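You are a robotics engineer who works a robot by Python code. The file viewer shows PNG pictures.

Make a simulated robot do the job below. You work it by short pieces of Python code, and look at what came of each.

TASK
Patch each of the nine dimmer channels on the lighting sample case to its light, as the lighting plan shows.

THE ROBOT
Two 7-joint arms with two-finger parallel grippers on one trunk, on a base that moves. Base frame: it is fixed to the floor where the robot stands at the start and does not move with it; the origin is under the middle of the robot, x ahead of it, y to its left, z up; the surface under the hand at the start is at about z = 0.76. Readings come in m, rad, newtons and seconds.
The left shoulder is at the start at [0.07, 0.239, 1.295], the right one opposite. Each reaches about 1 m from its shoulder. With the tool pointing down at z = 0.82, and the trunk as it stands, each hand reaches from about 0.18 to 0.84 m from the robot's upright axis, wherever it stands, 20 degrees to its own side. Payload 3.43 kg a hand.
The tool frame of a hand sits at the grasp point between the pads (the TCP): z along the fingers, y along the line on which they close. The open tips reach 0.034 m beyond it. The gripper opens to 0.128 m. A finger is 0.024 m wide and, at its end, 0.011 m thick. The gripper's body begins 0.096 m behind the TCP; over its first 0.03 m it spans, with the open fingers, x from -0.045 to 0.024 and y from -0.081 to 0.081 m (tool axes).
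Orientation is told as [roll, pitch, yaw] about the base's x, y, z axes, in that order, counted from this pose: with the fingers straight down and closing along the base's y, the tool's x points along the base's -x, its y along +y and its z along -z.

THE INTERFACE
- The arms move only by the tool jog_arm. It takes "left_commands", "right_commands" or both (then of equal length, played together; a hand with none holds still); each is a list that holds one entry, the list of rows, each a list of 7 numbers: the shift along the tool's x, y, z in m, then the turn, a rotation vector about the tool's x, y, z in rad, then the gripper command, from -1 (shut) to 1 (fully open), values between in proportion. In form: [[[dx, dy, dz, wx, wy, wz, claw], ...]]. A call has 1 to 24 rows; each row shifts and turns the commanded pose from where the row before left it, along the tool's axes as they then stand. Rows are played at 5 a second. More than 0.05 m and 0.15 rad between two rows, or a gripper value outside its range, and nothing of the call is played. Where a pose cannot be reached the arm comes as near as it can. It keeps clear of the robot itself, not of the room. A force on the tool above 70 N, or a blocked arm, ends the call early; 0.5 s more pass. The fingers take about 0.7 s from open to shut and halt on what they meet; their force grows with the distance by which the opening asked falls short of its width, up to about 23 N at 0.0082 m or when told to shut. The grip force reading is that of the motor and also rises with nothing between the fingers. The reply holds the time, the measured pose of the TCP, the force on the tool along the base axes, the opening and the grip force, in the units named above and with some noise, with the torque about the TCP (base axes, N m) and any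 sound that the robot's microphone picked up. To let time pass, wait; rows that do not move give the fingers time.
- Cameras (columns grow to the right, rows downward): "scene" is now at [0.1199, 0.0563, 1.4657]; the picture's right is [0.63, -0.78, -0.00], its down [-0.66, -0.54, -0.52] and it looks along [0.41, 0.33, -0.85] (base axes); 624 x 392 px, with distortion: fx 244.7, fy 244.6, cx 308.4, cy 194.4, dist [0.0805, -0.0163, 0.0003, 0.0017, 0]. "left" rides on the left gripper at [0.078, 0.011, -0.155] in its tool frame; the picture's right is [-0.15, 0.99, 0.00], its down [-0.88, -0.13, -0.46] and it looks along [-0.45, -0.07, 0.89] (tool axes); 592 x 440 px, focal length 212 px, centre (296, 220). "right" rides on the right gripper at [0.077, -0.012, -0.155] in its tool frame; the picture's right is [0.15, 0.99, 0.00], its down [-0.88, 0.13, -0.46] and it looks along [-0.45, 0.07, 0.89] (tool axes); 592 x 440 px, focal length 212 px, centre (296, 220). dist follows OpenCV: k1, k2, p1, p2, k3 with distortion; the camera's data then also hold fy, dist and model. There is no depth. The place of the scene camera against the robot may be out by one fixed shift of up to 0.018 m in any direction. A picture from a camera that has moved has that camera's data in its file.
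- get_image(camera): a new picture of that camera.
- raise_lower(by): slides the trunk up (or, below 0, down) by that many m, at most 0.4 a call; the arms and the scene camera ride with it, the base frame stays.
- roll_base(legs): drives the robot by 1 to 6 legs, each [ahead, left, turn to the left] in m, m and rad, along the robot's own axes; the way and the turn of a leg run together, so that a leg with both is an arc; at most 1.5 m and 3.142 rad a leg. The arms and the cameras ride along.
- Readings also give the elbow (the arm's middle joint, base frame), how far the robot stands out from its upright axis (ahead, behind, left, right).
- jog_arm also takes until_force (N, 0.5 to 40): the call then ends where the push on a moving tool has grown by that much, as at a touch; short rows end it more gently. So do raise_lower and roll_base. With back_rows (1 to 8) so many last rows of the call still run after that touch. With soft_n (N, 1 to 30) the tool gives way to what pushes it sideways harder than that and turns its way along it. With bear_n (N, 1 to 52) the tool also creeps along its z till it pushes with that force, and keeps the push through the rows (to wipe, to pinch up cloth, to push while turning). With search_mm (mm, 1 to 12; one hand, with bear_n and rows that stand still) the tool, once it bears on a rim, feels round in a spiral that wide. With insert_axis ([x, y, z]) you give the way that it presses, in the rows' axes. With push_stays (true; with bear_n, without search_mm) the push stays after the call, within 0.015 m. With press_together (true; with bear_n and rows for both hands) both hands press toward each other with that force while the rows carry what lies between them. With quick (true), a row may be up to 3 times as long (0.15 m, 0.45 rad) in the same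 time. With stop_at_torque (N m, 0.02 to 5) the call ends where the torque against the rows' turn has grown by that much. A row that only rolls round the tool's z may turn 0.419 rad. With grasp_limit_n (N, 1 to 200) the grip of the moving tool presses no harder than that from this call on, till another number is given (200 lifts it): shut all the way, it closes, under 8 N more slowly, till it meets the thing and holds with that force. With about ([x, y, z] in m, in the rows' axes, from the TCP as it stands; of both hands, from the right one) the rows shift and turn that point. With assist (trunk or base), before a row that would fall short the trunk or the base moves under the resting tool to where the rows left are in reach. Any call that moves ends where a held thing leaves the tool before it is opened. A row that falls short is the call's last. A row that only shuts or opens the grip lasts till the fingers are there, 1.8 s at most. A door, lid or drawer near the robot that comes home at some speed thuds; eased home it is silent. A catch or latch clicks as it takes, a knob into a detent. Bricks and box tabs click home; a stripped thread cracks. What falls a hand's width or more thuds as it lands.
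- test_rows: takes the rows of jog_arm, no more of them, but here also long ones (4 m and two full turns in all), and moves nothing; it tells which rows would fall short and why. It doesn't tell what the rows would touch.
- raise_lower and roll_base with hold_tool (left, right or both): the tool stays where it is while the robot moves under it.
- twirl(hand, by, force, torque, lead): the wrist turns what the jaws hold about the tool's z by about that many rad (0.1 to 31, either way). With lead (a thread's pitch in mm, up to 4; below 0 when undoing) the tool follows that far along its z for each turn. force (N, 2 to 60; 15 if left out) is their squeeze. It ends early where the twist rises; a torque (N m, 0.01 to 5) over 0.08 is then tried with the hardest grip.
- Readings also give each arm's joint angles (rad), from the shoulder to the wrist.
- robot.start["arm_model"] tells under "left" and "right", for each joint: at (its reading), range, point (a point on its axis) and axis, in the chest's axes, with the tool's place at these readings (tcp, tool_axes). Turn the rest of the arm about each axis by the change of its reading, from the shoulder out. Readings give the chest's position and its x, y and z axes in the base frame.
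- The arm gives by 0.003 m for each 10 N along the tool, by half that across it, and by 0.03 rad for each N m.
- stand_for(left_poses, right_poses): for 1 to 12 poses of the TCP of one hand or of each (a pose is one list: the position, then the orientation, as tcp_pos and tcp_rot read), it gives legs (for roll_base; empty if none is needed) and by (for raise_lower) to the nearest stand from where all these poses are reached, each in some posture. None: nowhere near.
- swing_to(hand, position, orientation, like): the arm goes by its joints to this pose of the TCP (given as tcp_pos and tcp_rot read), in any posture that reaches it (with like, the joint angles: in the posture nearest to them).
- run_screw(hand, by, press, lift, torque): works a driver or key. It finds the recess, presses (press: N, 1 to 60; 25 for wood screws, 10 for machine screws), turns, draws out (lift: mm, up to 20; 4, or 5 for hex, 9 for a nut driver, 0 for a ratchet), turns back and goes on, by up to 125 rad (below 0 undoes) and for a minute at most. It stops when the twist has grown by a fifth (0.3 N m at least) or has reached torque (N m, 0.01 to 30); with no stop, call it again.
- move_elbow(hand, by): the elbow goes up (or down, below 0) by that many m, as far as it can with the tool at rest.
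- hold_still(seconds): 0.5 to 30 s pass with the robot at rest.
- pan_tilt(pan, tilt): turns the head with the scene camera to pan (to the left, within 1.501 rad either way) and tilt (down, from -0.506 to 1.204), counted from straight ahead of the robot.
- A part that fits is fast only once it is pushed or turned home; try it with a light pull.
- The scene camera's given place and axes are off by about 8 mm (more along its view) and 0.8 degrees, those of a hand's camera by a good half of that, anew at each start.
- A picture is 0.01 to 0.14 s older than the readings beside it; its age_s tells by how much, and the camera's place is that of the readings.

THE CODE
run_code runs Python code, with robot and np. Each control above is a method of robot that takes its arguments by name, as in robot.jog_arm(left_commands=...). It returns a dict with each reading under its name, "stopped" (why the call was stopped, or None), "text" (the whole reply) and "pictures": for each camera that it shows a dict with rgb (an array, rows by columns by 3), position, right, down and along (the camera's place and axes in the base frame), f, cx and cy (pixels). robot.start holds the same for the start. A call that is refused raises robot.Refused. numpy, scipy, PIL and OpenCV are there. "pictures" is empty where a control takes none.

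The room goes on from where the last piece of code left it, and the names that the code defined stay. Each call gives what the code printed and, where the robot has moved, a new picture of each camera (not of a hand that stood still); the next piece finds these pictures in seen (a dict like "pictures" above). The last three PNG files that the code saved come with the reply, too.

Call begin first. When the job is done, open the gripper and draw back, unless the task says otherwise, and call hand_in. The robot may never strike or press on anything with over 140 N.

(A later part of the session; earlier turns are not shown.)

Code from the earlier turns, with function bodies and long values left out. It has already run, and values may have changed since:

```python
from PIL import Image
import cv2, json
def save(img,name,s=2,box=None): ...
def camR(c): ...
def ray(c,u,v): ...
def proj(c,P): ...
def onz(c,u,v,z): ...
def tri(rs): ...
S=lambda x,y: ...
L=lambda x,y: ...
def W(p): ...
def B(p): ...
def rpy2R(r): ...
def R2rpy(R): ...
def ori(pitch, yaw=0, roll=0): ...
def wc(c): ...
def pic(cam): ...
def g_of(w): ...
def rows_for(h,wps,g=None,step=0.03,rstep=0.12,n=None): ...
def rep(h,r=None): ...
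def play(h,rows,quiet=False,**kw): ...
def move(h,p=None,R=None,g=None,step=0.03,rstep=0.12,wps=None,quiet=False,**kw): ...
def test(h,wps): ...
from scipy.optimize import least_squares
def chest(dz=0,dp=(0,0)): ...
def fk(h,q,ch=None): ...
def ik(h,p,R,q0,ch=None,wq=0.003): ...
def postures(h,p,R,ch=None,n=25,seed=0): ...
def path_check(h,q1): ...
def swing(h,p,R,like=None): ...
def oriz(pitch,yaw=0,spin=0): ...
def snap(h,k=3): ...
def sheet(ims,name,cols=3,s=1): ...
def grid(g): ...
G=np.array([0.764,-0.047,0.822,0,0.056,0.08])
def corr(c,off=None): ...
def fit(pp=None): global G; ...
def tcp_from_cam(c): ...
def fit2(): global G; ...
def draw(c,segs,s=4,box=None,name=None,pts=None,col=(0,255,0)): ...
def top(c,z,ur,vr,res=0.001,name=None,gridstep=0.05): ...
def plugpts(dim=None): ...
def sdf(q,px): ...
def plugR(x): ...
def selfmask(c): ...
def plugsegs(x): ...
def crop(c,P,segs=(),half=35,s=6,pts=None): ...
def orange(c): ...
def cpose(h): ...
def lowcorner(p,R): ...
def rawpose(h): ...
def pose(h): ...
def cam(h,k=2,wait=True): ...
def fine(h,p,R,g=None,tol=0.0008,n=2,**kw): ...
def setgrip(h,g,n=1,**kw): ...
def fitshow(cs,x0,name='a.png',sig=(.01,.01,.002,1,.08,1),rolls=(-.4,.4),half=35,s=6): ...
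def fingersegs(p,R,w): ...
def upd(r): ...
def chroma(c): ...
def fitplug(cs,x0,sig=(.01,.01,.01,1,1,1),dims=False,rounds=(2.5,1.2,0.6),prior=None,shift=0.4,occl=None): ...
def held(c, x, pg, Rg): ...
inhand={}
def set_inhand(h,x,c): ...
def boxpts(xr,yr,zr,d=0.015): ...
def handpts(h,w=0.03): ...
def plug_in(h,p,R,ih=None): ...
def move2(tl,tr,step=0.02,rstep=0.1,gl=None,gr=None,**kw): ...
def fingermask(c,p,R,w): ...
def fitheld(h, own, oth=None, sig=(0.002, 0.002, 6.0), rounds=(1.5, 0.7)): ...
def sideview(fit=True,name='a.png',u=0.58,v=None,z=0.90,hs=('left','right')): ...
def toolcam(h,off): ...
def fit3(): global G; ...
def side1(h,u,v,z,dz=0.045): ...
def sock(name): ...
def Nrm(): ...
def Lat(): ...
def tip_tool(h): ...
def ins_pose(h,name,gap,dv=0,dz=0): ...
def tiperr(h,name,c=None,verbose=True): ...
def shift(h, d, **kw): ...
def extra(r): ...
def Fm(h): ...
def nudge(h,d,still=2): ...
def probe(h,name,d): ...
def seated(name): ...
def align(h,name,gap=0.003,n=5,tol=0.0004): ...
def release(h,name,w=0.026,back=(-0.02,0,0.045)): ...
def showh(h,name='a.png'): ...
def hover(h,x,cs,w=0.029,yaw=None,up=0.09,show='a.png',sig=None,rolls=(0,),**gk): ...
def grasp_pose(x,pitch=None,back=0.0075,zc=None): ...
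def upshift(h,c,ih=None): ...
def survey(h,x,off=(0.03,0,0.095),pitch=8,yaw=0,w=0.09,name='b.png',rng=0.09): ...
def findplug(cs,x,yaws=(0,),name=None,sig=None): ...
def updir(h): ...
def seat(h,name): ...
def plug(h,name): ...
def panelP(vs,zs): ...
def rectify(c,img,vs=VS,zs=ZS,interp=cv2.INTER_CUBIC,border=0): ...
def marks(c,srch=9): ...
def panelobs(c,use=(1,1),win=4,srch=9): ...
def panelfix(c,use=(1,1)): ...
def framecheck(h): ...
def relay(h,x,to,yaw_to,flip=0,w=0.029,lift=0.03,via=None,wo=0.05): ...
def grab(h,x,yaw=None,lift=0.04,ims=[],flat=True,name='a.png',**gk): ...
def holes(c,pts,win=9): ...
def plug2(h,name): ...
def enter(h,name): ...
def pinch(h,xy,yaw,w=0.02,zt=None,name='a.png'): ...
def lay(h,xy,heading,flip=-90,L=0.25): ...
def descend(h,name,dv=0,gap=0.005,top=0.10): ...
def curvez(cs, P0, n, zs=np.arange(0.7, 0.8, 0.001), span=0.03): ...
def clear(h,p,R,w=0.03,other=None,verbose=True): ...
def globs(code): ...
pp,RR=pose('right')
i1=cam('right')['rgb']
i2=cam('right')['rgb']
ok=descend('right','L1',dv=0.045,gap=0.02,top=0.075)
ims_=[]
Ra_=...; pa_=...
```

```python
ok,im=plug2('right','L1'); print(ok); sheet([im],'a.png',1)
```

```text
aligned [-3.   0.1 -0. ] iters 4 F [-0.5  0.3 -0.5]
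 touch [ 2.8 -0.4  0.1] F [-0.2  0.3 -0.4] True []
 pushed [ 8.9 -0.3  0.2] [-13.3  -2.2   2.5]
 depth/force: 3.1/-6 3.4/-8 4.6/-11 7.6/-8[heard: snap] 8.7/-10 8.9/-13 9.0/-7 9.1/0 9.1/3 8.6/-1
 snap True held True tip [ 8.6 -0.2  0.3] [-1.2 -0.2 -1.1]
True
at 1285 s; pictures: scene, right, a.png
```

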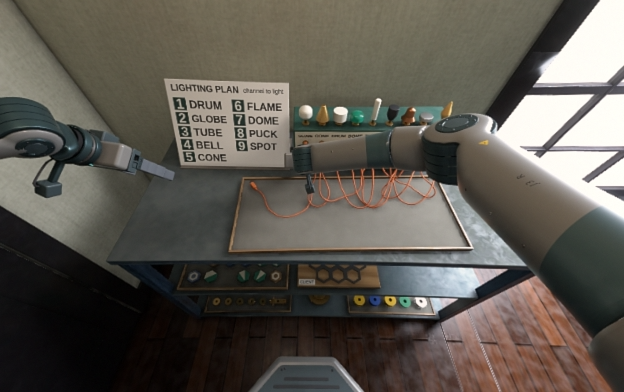

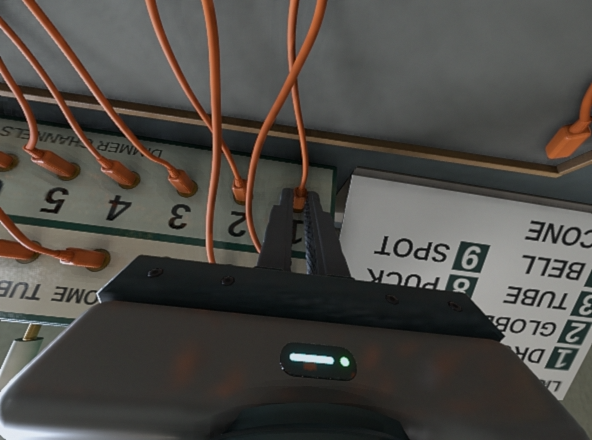

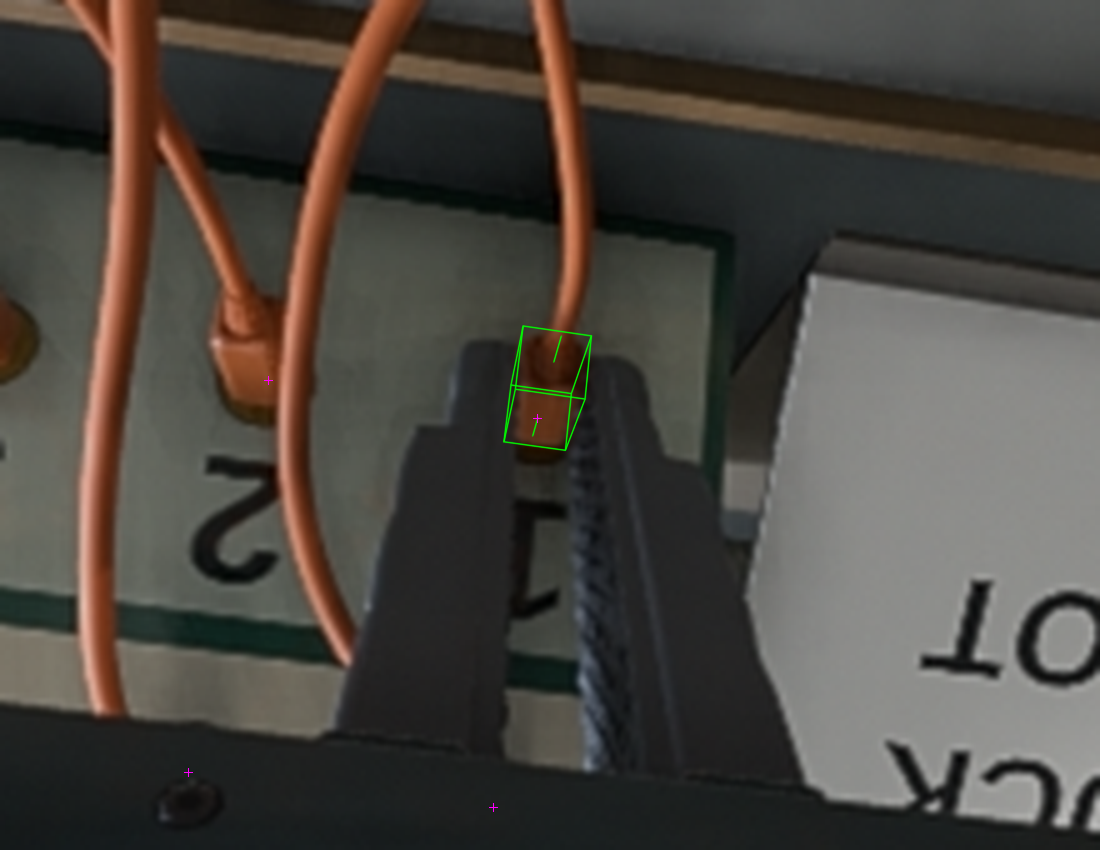

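```python
r=release('right','L1',w=0.024,back=(-0.025,0,0.025)); print(r['stopped'])
i1=cam('right')['rgb']
pa_,Ra_=pose('right')
r=move('right',pa_+[0,0.05,0.003],Ra_,step=0.006,until_force=4,quiet=True); print(r['stopped'])
i2=cam('right')['rgb']
sheet([i1,i2],'a.png',2)
```

```text
None
None
at 1291 s; pictures: scene, right, a.png
```

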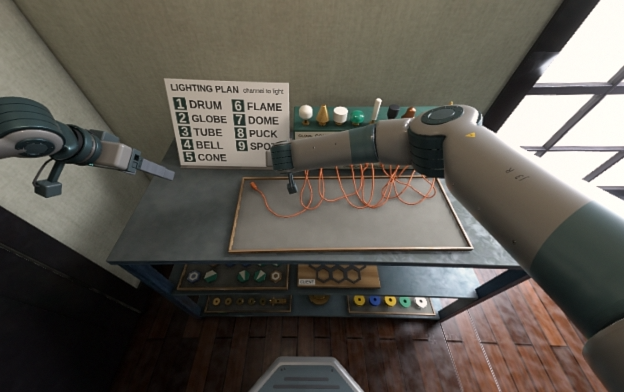

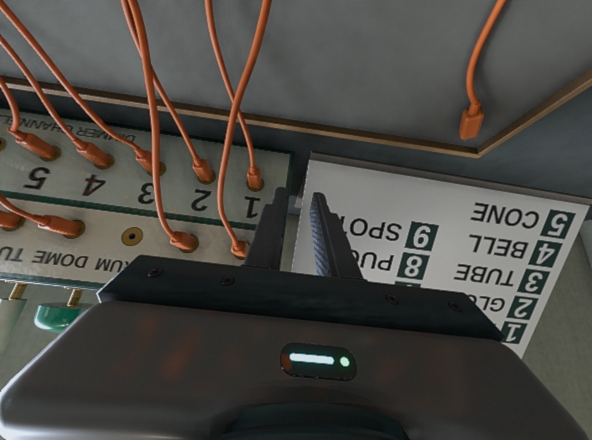

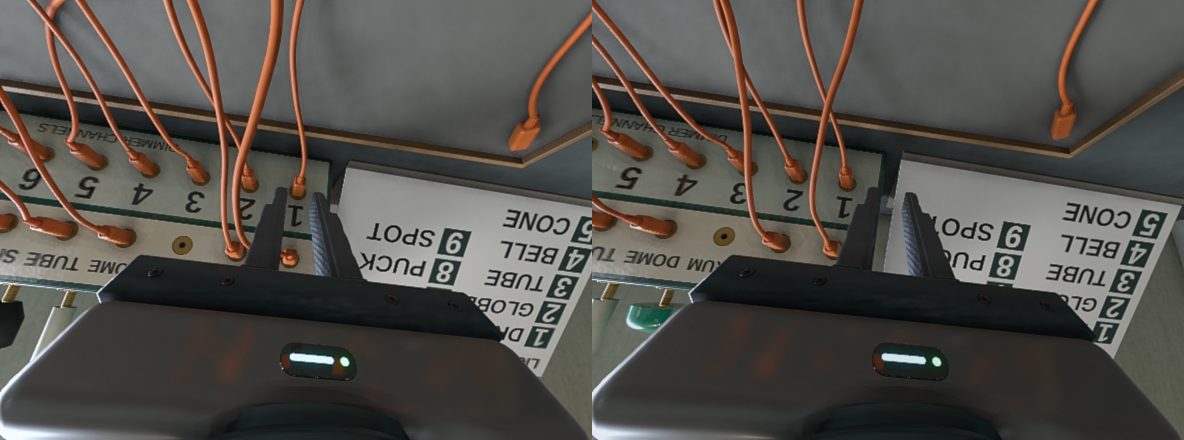

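```python
pa_,Ra_=pose('right')
r=move('right',pa_+[-0.03,0.05,0.04],Ra_,step=0.012,until_force=4,quiet=True); print(r['stopped'])
cs=survey('right',[0.665,0.368],off=(-0.005,-0.003,0.09),pitch=15,yaw=25,name='b.png')
xl=findplug([cs],[0.665,0.368,0,np.radians(35)],yaws=(-10,0,10))
sheet([crop(cs,xl[:3],plugsegs(xl)),crop(cs,xl[:3])],'a.png',2)
```

```text
None
found [0.6687 0.3678 0.7751] [37.3  0.3  8.8] 0.161
at 1297 s; pictures: scene, right, b.png, a.png
```

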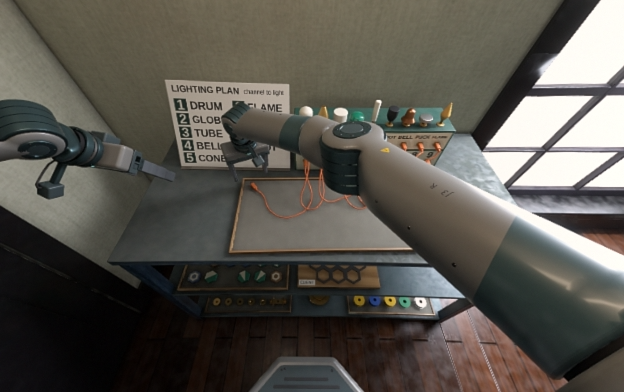

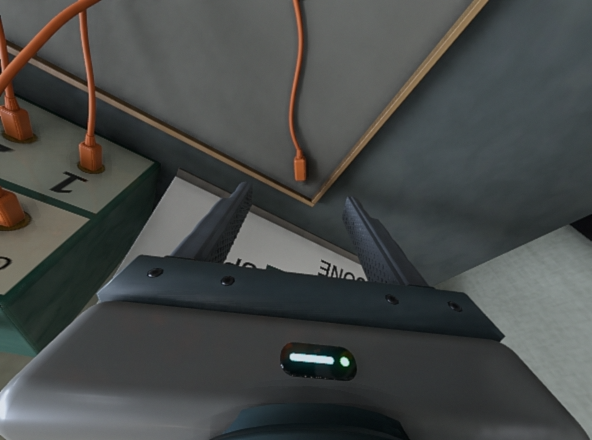

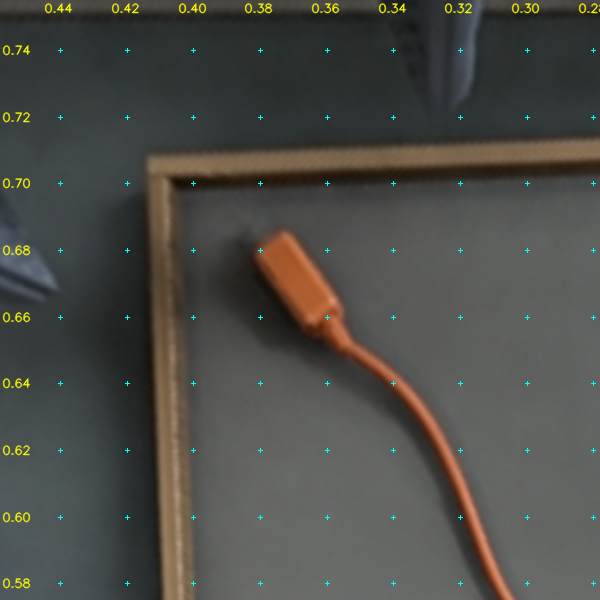

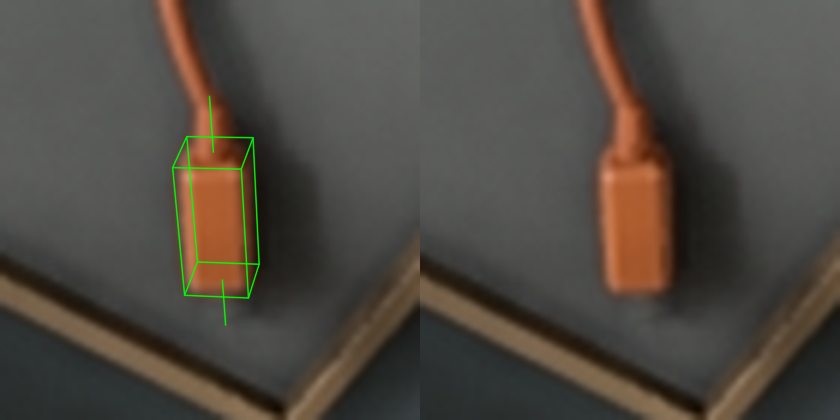

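```python
xl2,c2,ims=hover('right',xl,[cs],w=0.029,up=0.07)
print(xl2[:3],np.degrees(xl2[3:]))
sheet(list(ims)+[crop(c2,xl[:3],plugsegs(xl)),crop(c2,xl[:3])],'a.png',4)
```

```text
right clear {'hand': 0.15, 'case': 0.104, 'lamps': 0.115, 'plan': 0.053, 'table': 0.001}
plug [0.6673 0.3677 0.7755] deg [36.1 -0.   3.1] err 0.229
[0.6673 0.3677 0.7755] [36.0806 -0.0351  3.1373]
at 1299 s; pictures: scene, right, a.png
```

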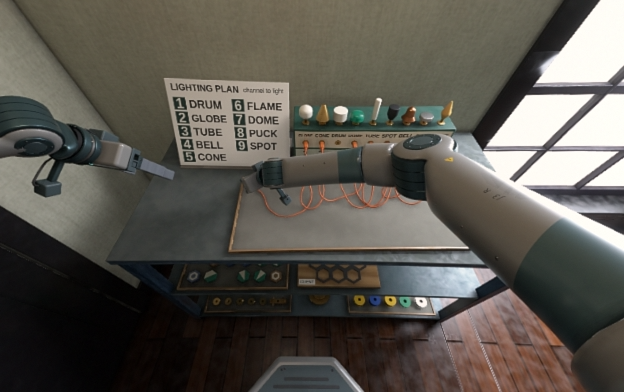

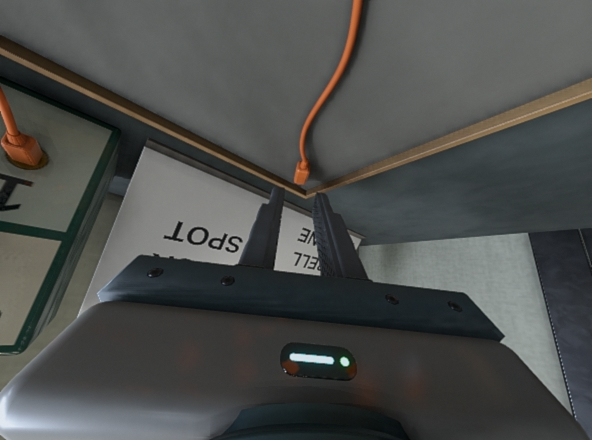

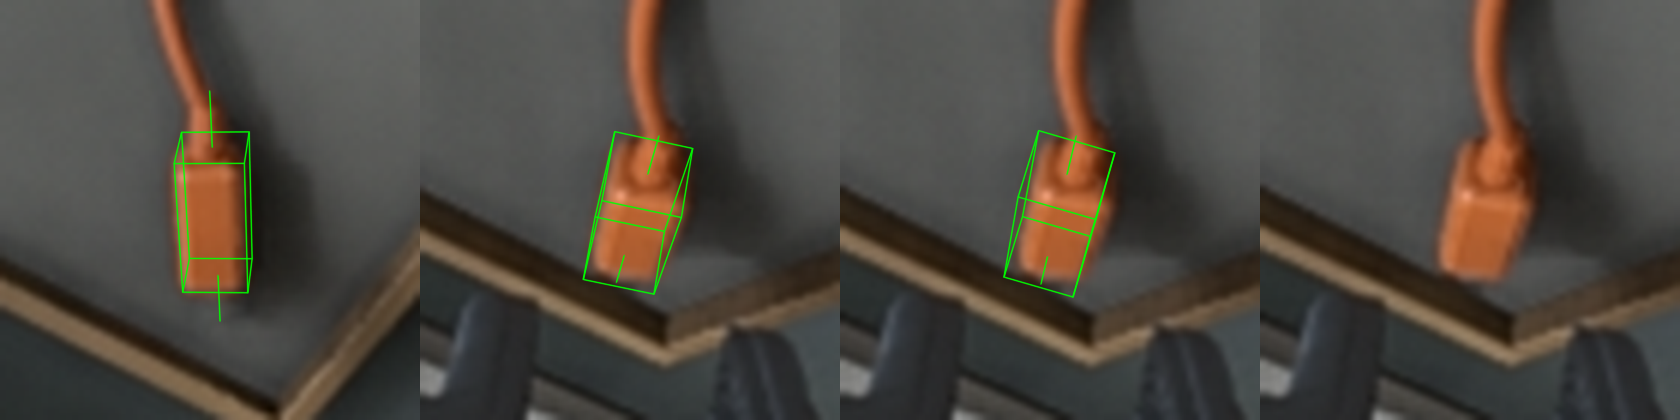

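```python
xg=np.array([0.6680,0.3679,0.7745,np.radians(36),0,0])
c4=grab('right',xg,ims=ims,name='a.png'); print(inhand['right'])
```

```text
at grasp [-0.0003 -0.0018 -0.0003]
inhand right [0.0007 0.     0.0355] 44.710718470405105
width 0.0118 upshift 3.0
[array([0.0007, 0.    , 0.0355]), np.float64(44.710718470405105)]
at 1307 s; pictures: scene, right, a.png
```

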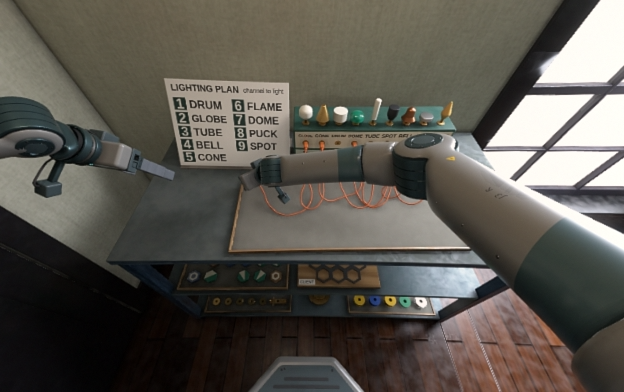

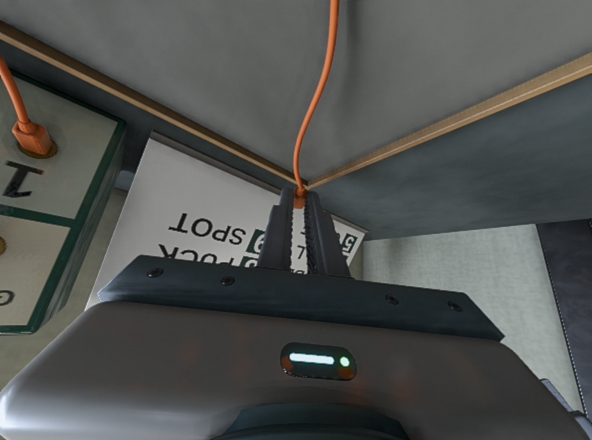

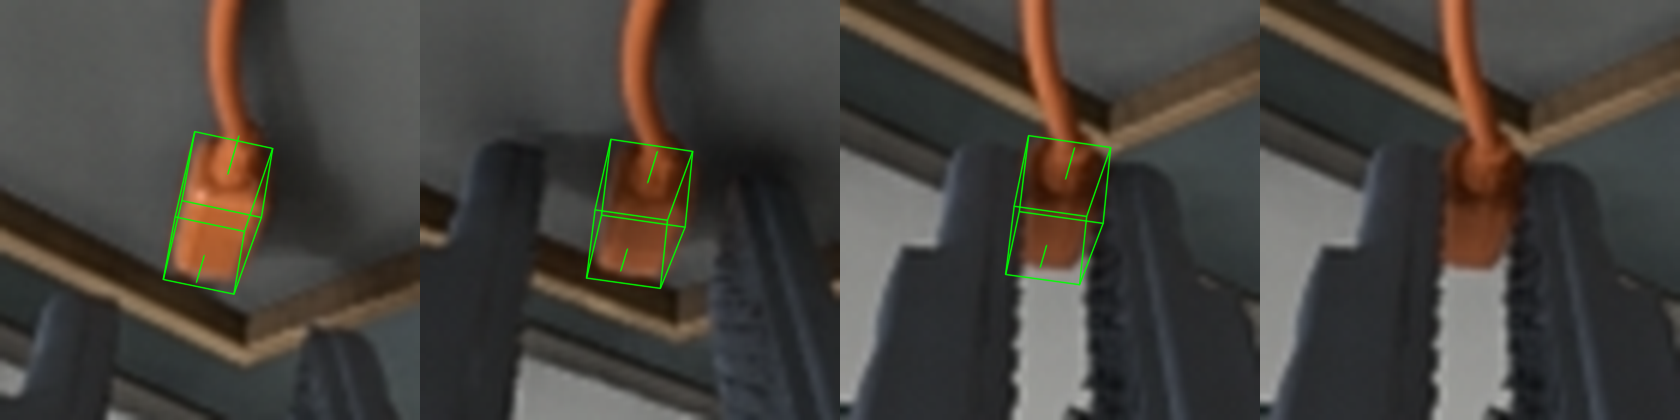

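```python
pa_,Ra_=pose('right')
r=move('right',np.array([0.62,0.27,0.94]),ori(45,42),step=0.01,rstep=0.06,until_force=5)
r=move('left',np.array([0.58,0.46,1.0]),ori(40,-40),step=0.02,rstep=0.08)
clear('left',np.array([0.62,0.345,0.985]),ori(45,-45),0.09,other=(np.array([0.61,0.245,0.94]),ori(45,45)))
setgrip('left',g_of(0.03))
clear('left',np.array([0.62,0.345,0.985]),ori(45,-45),0.03,other=(np.array([0.61,0.245,0.94]),ori(45,45)))
ims_,cA,cB=side1('right',0.61,0.29,0.94)
sheet(ims_,'a.png',3); print(upshift('right',cA))
```

```text
right pos [0.6202 0.27   0.9388] z [ 0.5292  0.4685 -0.7075] y [-0.6627  0.7489  0.0002] F [-0.3  0.6 -0.8] w 0.0118 gf 23.7 elbow [ 0.422 -0.155  1.222]
left pos [0.5836 0.4597 1.001 ] z [ 0.4929 -0.4126 -0.766 ] y [ 0.6415  0.7671 -0.0004] F [ 0.1 -0.6 -0.8] w 0.0901 gf 0.0 elbow [0.222 0.768 1.302]
left clear {'hand': 0.023, 'case': 0.154, 'lamps': 0.166, 'plan': 0.127, 'table': 0.185}
left clear {'hand': 0.046, 'case': 0.154, 'lamps': 0.166, 'plan': 0.146, 'table': 0.185}
(np.float64(0.0029999999999999897), array([-0.7035,  0.    , -0.7107]))
at 1318 s; pictures: scene, right, left, a.png
```

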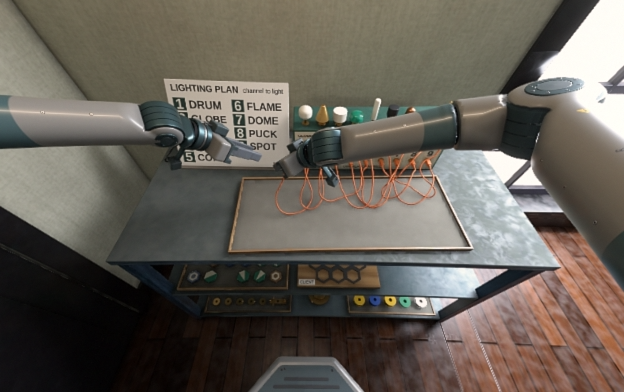

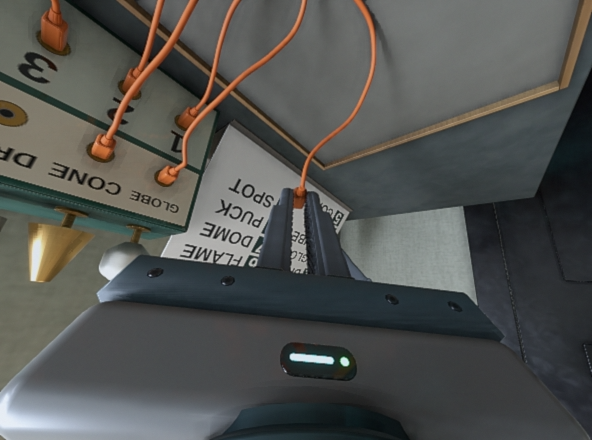

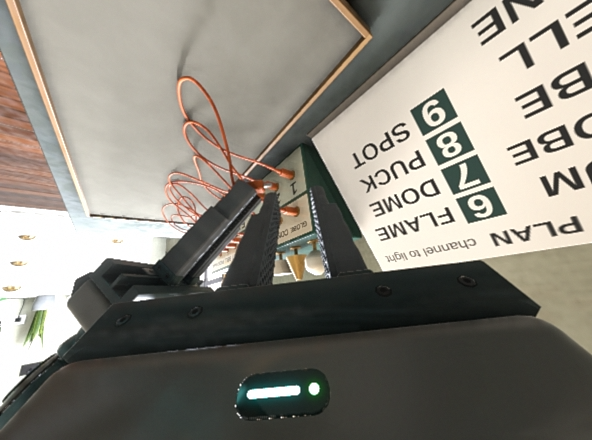

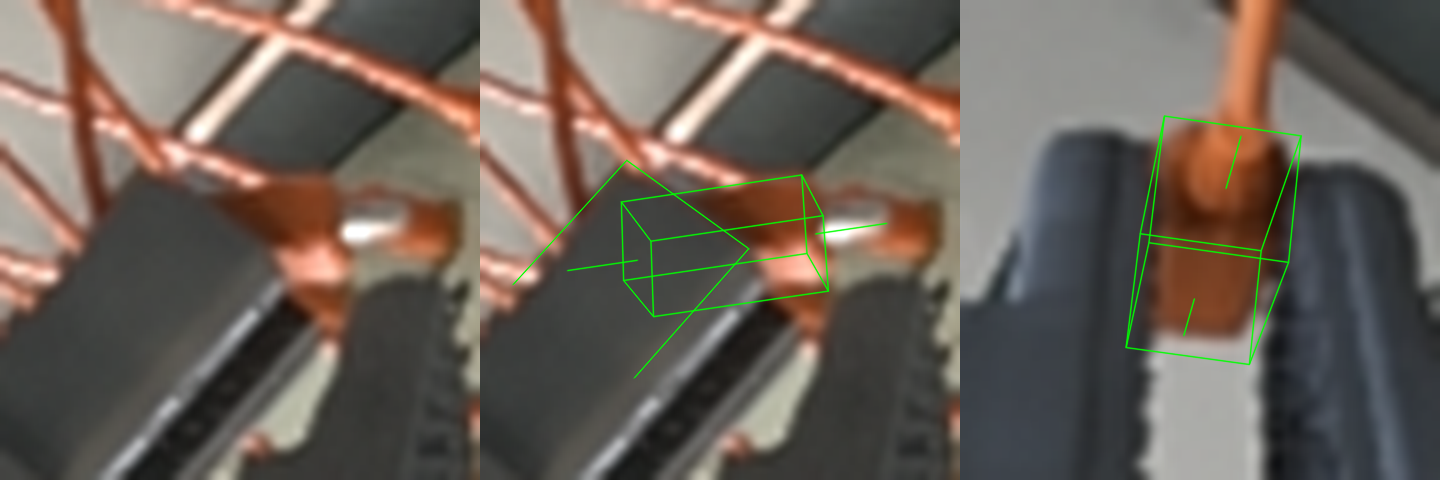

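```python
ims_,cA,cB=side1('right',0.58,0.27,0.975,dz=0.055)
sheet(ims_,'a.png',3)
```

```text
at 1320 s; pictures: scene, right, left, a.png
```

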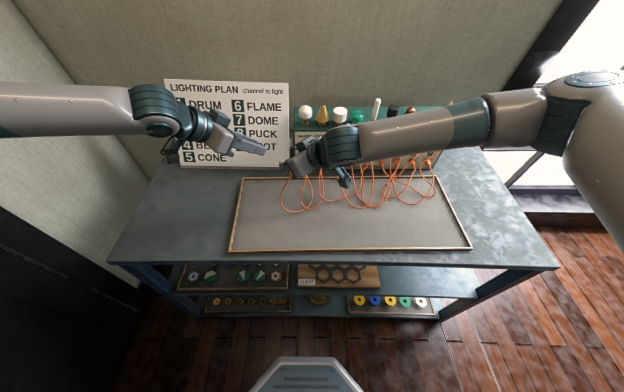

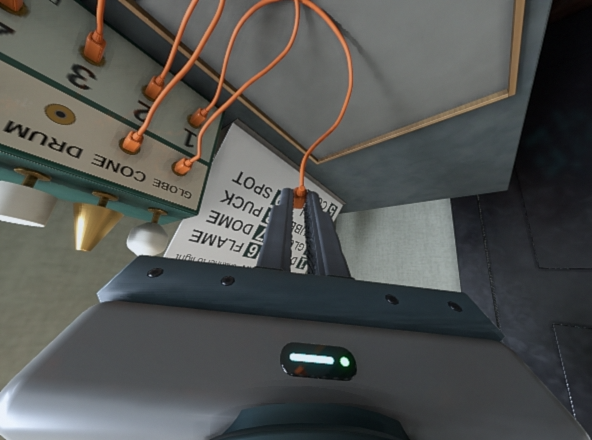

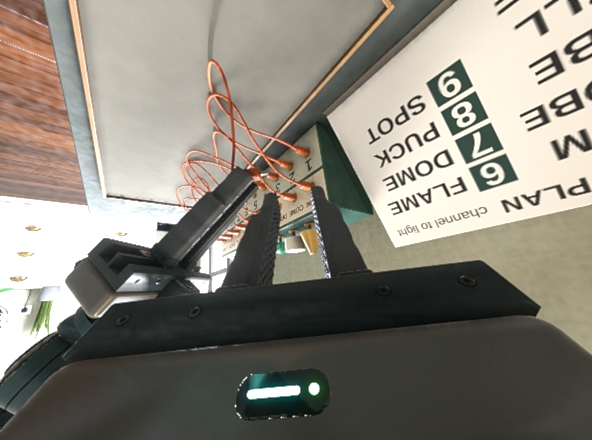

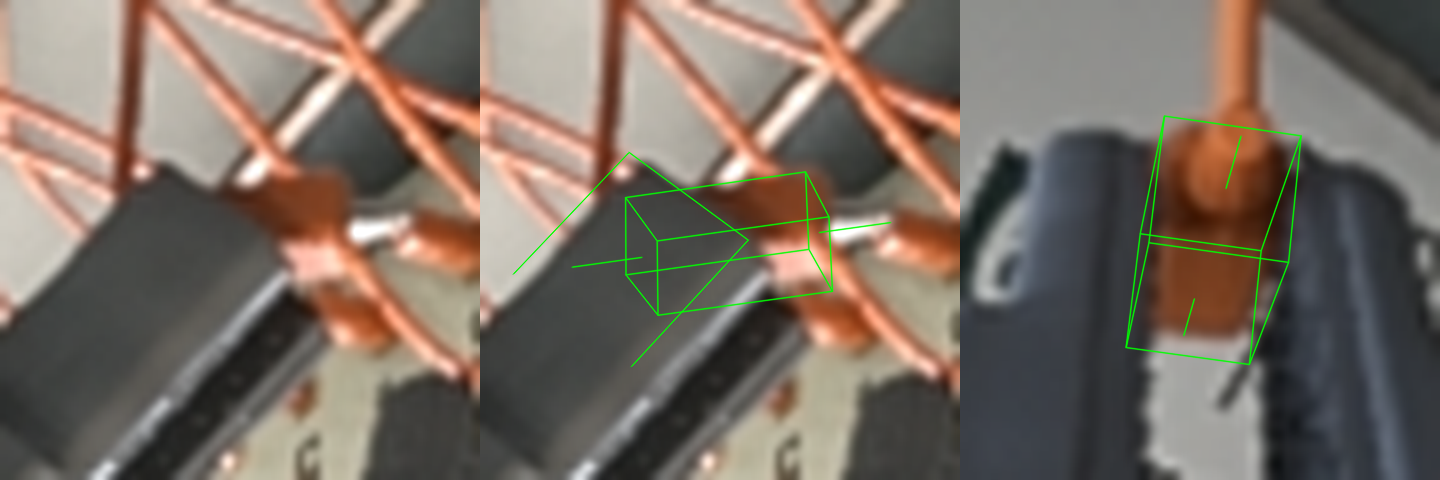

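```python
move('left',np.array([0.5,0.5,1.05]),ori(30,-15),step=0.025,rstep=0.1)
pa_,Ra_=ins_pose('right','U3',0.010)
wps=[(np.array([0.58,0.15,0.99]),ori(45,20)),(np.array([0.60,0.07,0.98]),Ra_),(pa_+[-0.04,0,0.025],Ra_)]
print(test('right',wps+[(pa_,Ra_)]))
ims_=[]
for w_ in wps:
    r=move('right',*w_,step=0.008,rstep=0.05,until_force=4)
    ims_.append(cam('right',1)['rgb'])
    if r['stopped']: break
sheet(ims_,'a.png',3)
e,c=tiperr('right','U3')
```

```text
left pos [0.5022 0.5034 1.0507] z [ 0.4844 -0.1296 -0.8652] y [ 0.2579  0.9662 -0.0003] F [ 0.  -0.4 -0.4] w 0.0301 gf 0.0 elbow [0.177 0.796 1.31 ]
every row is in reach
right pos [0.5803 0.1511 0.9884] z [ 0.6639  0.2402 -0.7082] y [-0.3404  0.9403 -0.0001] F [ 0.2 -0.1  0. ] w 0.0118 gf 22.8 elbow [ 0.395 -0.237  1.224]
right pos [0.5988 0.0708 0.9812] z [ 0.7031  0.0067 -0.7111] y [-0.0124  0.9999 -0.0028] F [ 0.2 -0.1 -0.3] w 0.0118 gf 22.6 elbow [ 0.381 -0.259  1.213]
right pos [0.6718 0.0664 0.9468] z [ 0.702   0.0128 -0.7121] y [-0.0131  0.9999  0.005 ] F [ 0.  -1.3 -0.3] w 0.0118 gf 22.8 elbow [ 0.386 -0.241  1.205]
right U3 tip mm (in,left,up) [-49.3  -0.   26. ] by arm [-48.8  -0.   26.1] n 18 ang [-0.2 -0.1  0.3] F [ 0.4  0.6 -0.1]
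at 1336 s; pictures: scene, right, left, a.png
```

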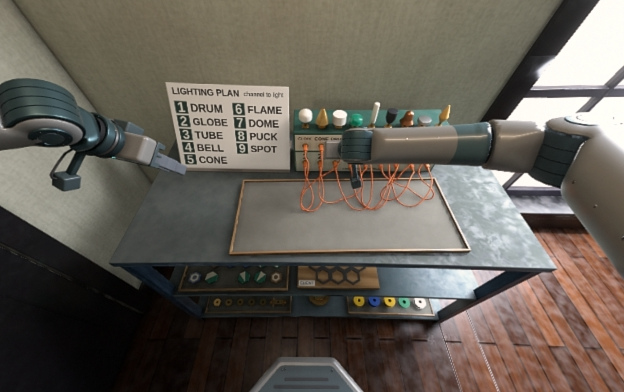

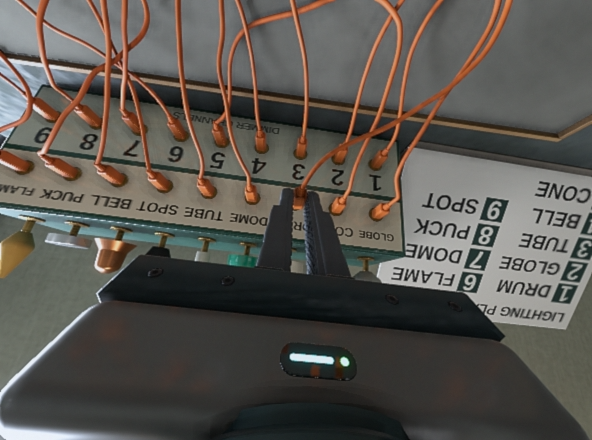

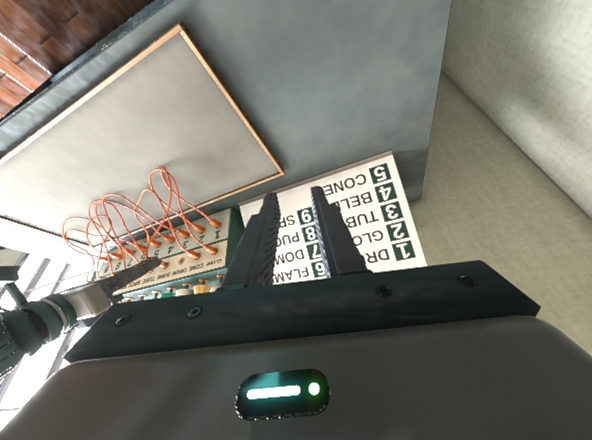

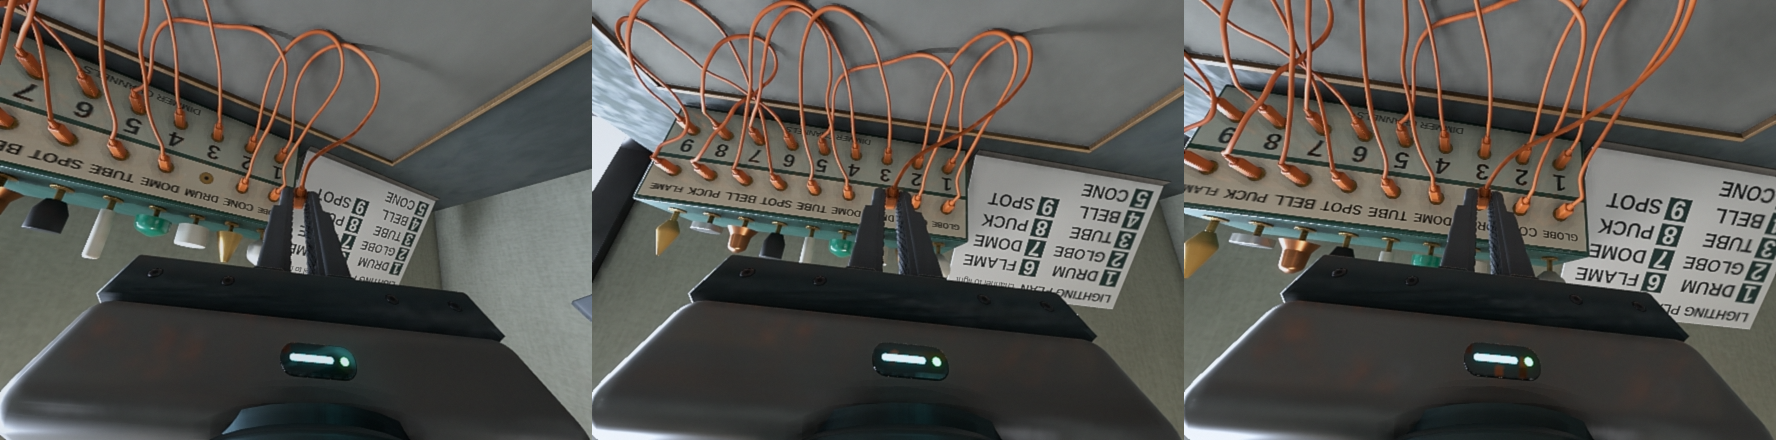

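```python
pa_,Ra_=ins_pose('right','U3',0.010)
r=move('right',wps=[(pa_+[0,0,.012],Ra_),(pa_,Ra_)],step=0.006,rstep=0.08,until_force=5,quiet=True); print(r['stopped'])
if not r['stopped']:
    ok,im=plug2('right','U3'); print(ok); sheet([im],'a.png',1)
```

```text
None
 aligned [-3.   0.4  0.2] iters 4 F [-0.   0.1 -0.4]
 touch [ 2.5 -0.1  0.6] F [ 0.2 -1.5  1.3] True []
 touch [ 2.8 -0.1  0.6] F [-0.4  2.6  0.3] True []
 touch [ 3.4 -0.2  0.6] F [0.2 0.8 0.1] True []
 pushed [ 8.7 -0.1  0.6] [-15.7  -1.    3. ]
 depth/force: 3.4/-4 4.0/-8 4.9/-11 8.6/-8[heard: snap] 8.7/-11 8.7/-16 8.7/-11 8.6/-0 8.5/5 8.5/-1
 snap True held True tip [ 8.5 -0.2  0.7] [-0.7  2.7 -0.3]
True
at 1362 s; pictures: scene, right, a.png
```

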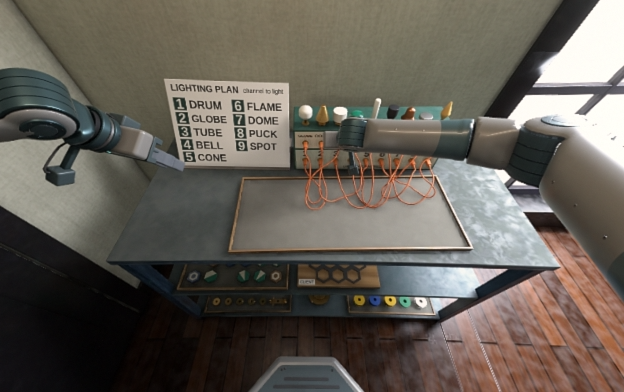

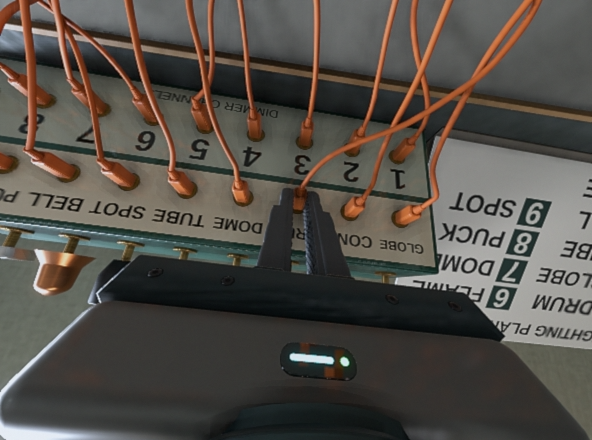

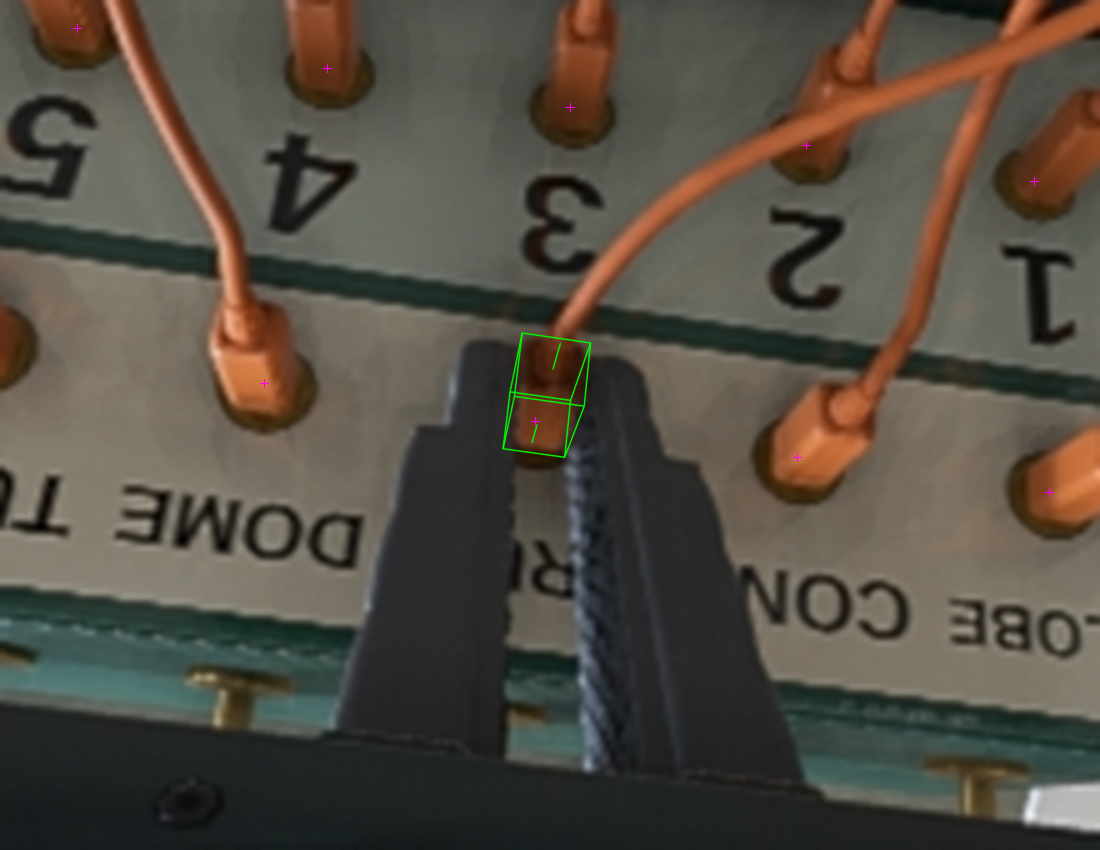

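```python
r=release('right','U3',w=0.024); print(r['stopped'])
pa_,Ra_=pose('right')
r=move('right',pa_+[-0.02,0,0.03],Ra_,step=0.01,until_force=4,quiet=True); print(r['stopped'])
setgrip('right',1)
views=[]
for v_ in (0.125,-0.046,-0.217):
    pv=np.array([0.715,v_,1.0]); Rv=ori(15,0)
    k_=clear('right',pv,Rv,0.128)
```

```text
None
None
right clear {'hand': 0.285, 'case': 0.036, 'lamps': 0.04, 'plan': 0.086, 'table': 0.197}
right clear {'hand': 0.431, 'case': 0.036, 'lamps': 0.04, 'plan': 0.216, 'table': 0.197}
right clear {'hand': 0.591, 'case': 0.036, 'lamps': 0.04, 'plan': 0.377, 'table': 0.197}
at 1369 s; pictures: scene, right
```

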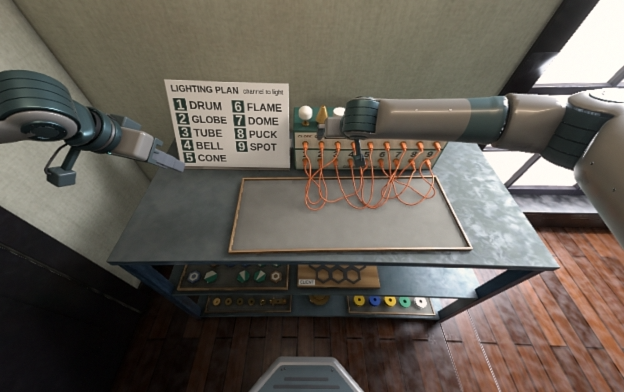

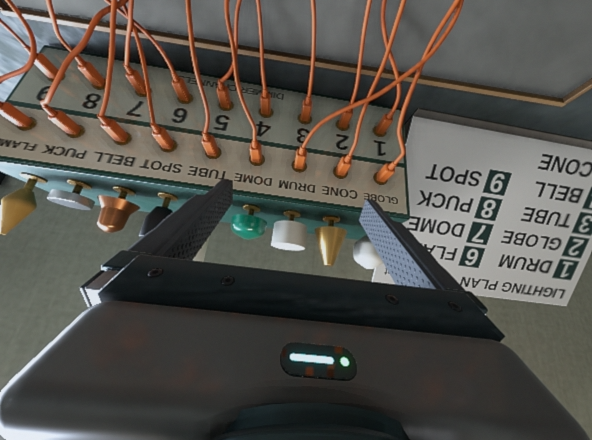

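```python
views=[]
for v_ in (0.125,0.0,-0.10,-0.22):
    pv=np.array([0.70,v_,0.985]); Rv=ori(30,0)
    k_=clear('right',pv,Rv,0.128,verbose=False); assert min(k_.values())>0.03,k_
    move('right',pv,Rv,step=0.02,rstep=0.08,quiet=True); c_=cam('right',3)
    raw_,o_=panelobs(c_); P_=np.array([a[0] for a in o_]); uv_=np.array([a[1] for a in o_])
    s_=least_squares(lambda d: np.r_[(proj(corr(raw_,d),P_)-uv_).ravel()/0.2,d/np.array([.0008]*3+[.002]*3)],np.zeros(6),loss='soft_l1',x_scale=1e-3)
    print(v_,len(o_),(s_.x*1000).round(1)); views.append(corr(raw_,s_.x))
def tiles(row):
    out=[]
    for i in range(1,10):
        n_=row+str(i); x_=seated(n_); j=[0,0,0,1,1,2,2,3,3][i-1]
        im_=crop(views[j],x_[:3],plugsegs(x_),22,8).copy(); cv2.putText(im_,n_,(5,22),0,.8,(255,255,0),2); out.append(im_)
    return out
sheet(tiles('U'),'a.png',5); sheet(tiles('L'),'b.png',5)
```

```text
0.125 15 [ 0.9  0.4  0.9 -1.2  1.2  0.3]
0.0 15 [-0.1 -0.1 -1.2 -0.5 -0.   0.4]
-0.1 14 [-0.1 -0.1 -0.3 -0.3  0.7 -0.2]
-0.22 15 [-0.9  0.3  0.2 -0.9  0.4  0.4]
at 1378 s; pictures: scene, right, a.png, b.png
```

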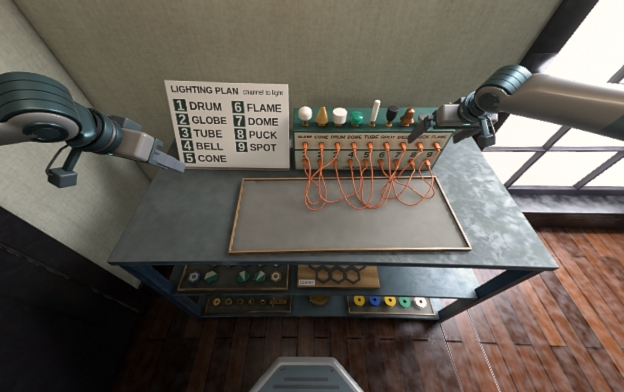

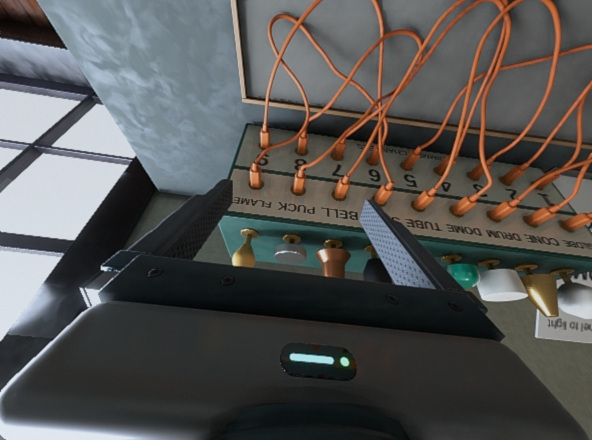

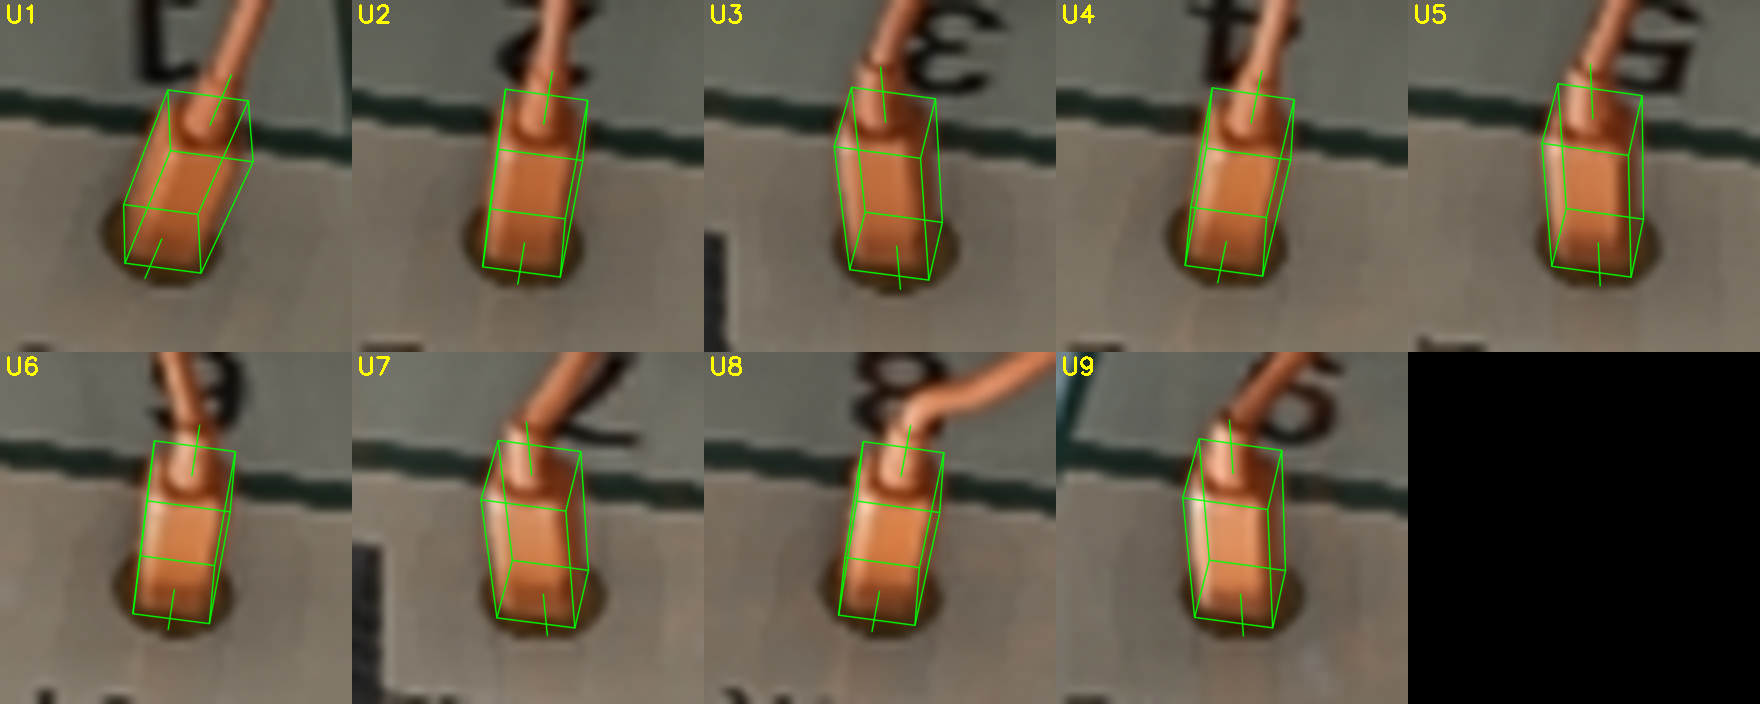

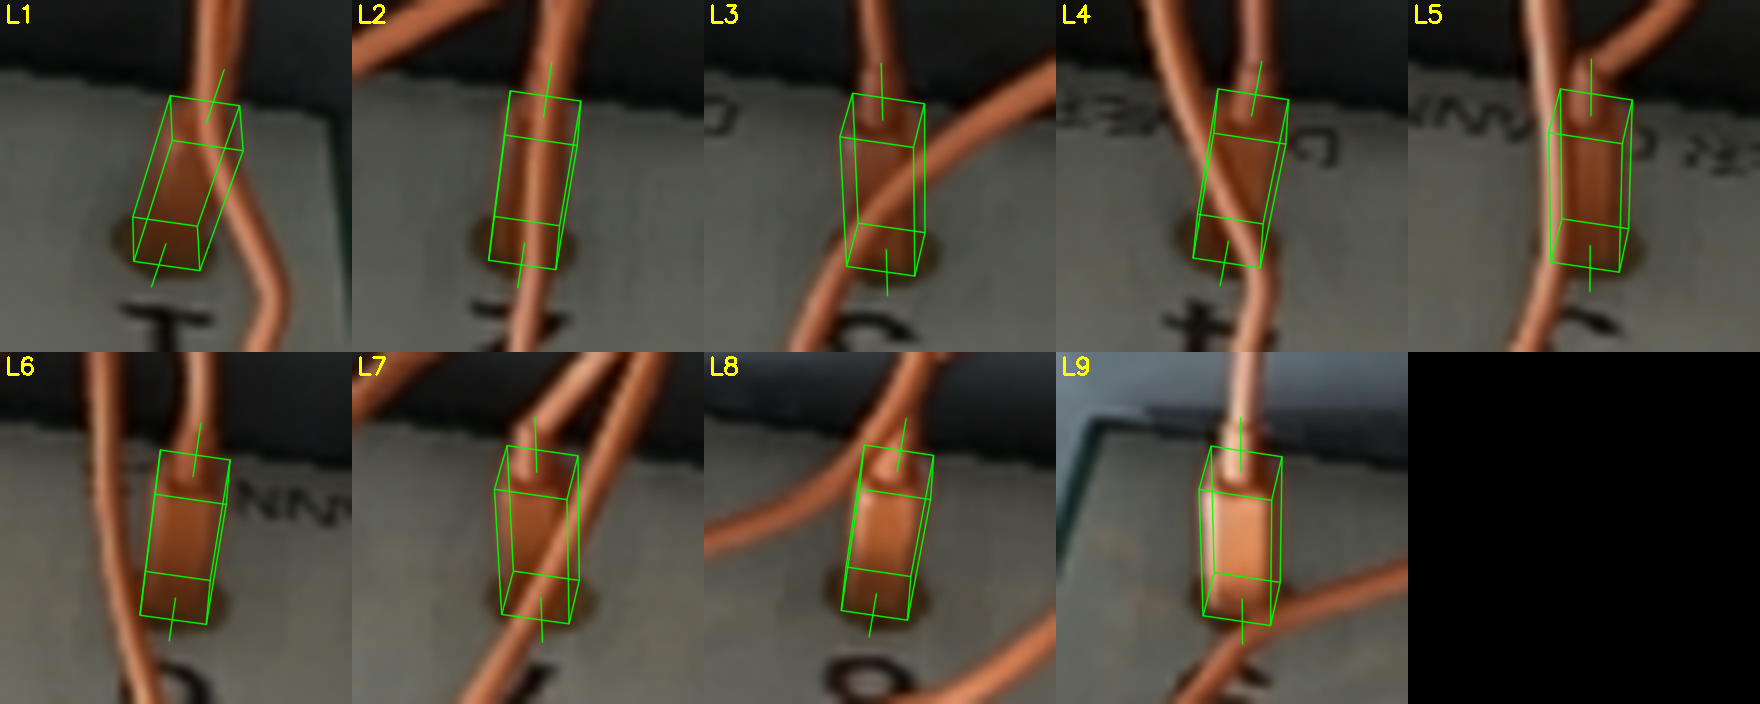

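```python
ov=[]
for v_,yw in ((-0.17,0),(-0.03,0),(0.10,0)):
    pv=np.array([0.645,v_,0.955]); Rv=ori(30,yw)
    k_=clear('right',pv,Rv,0.128,verbose=False); assert min(k_.values())>0.03,k_
    move('right',pv,Rv,step=0.02,rstep=0.08,quiet=True); c_=cam('right',4); ov.append(c_)
for c_,n_ in zip(ov,('a.png','b.png','c.png')):
    im_=cv2.resize(np.ascontiguousarray(c_['rgb'][0:270,40:560][::-1,::-1]),None,fx=3,fy=3,interpolation=cv2.INTER_CUBIC); Image.fromarray(im_).save(n_)
```

```text
at 1385 s; pictures: scene, right, a.png, b.png, c.png
```

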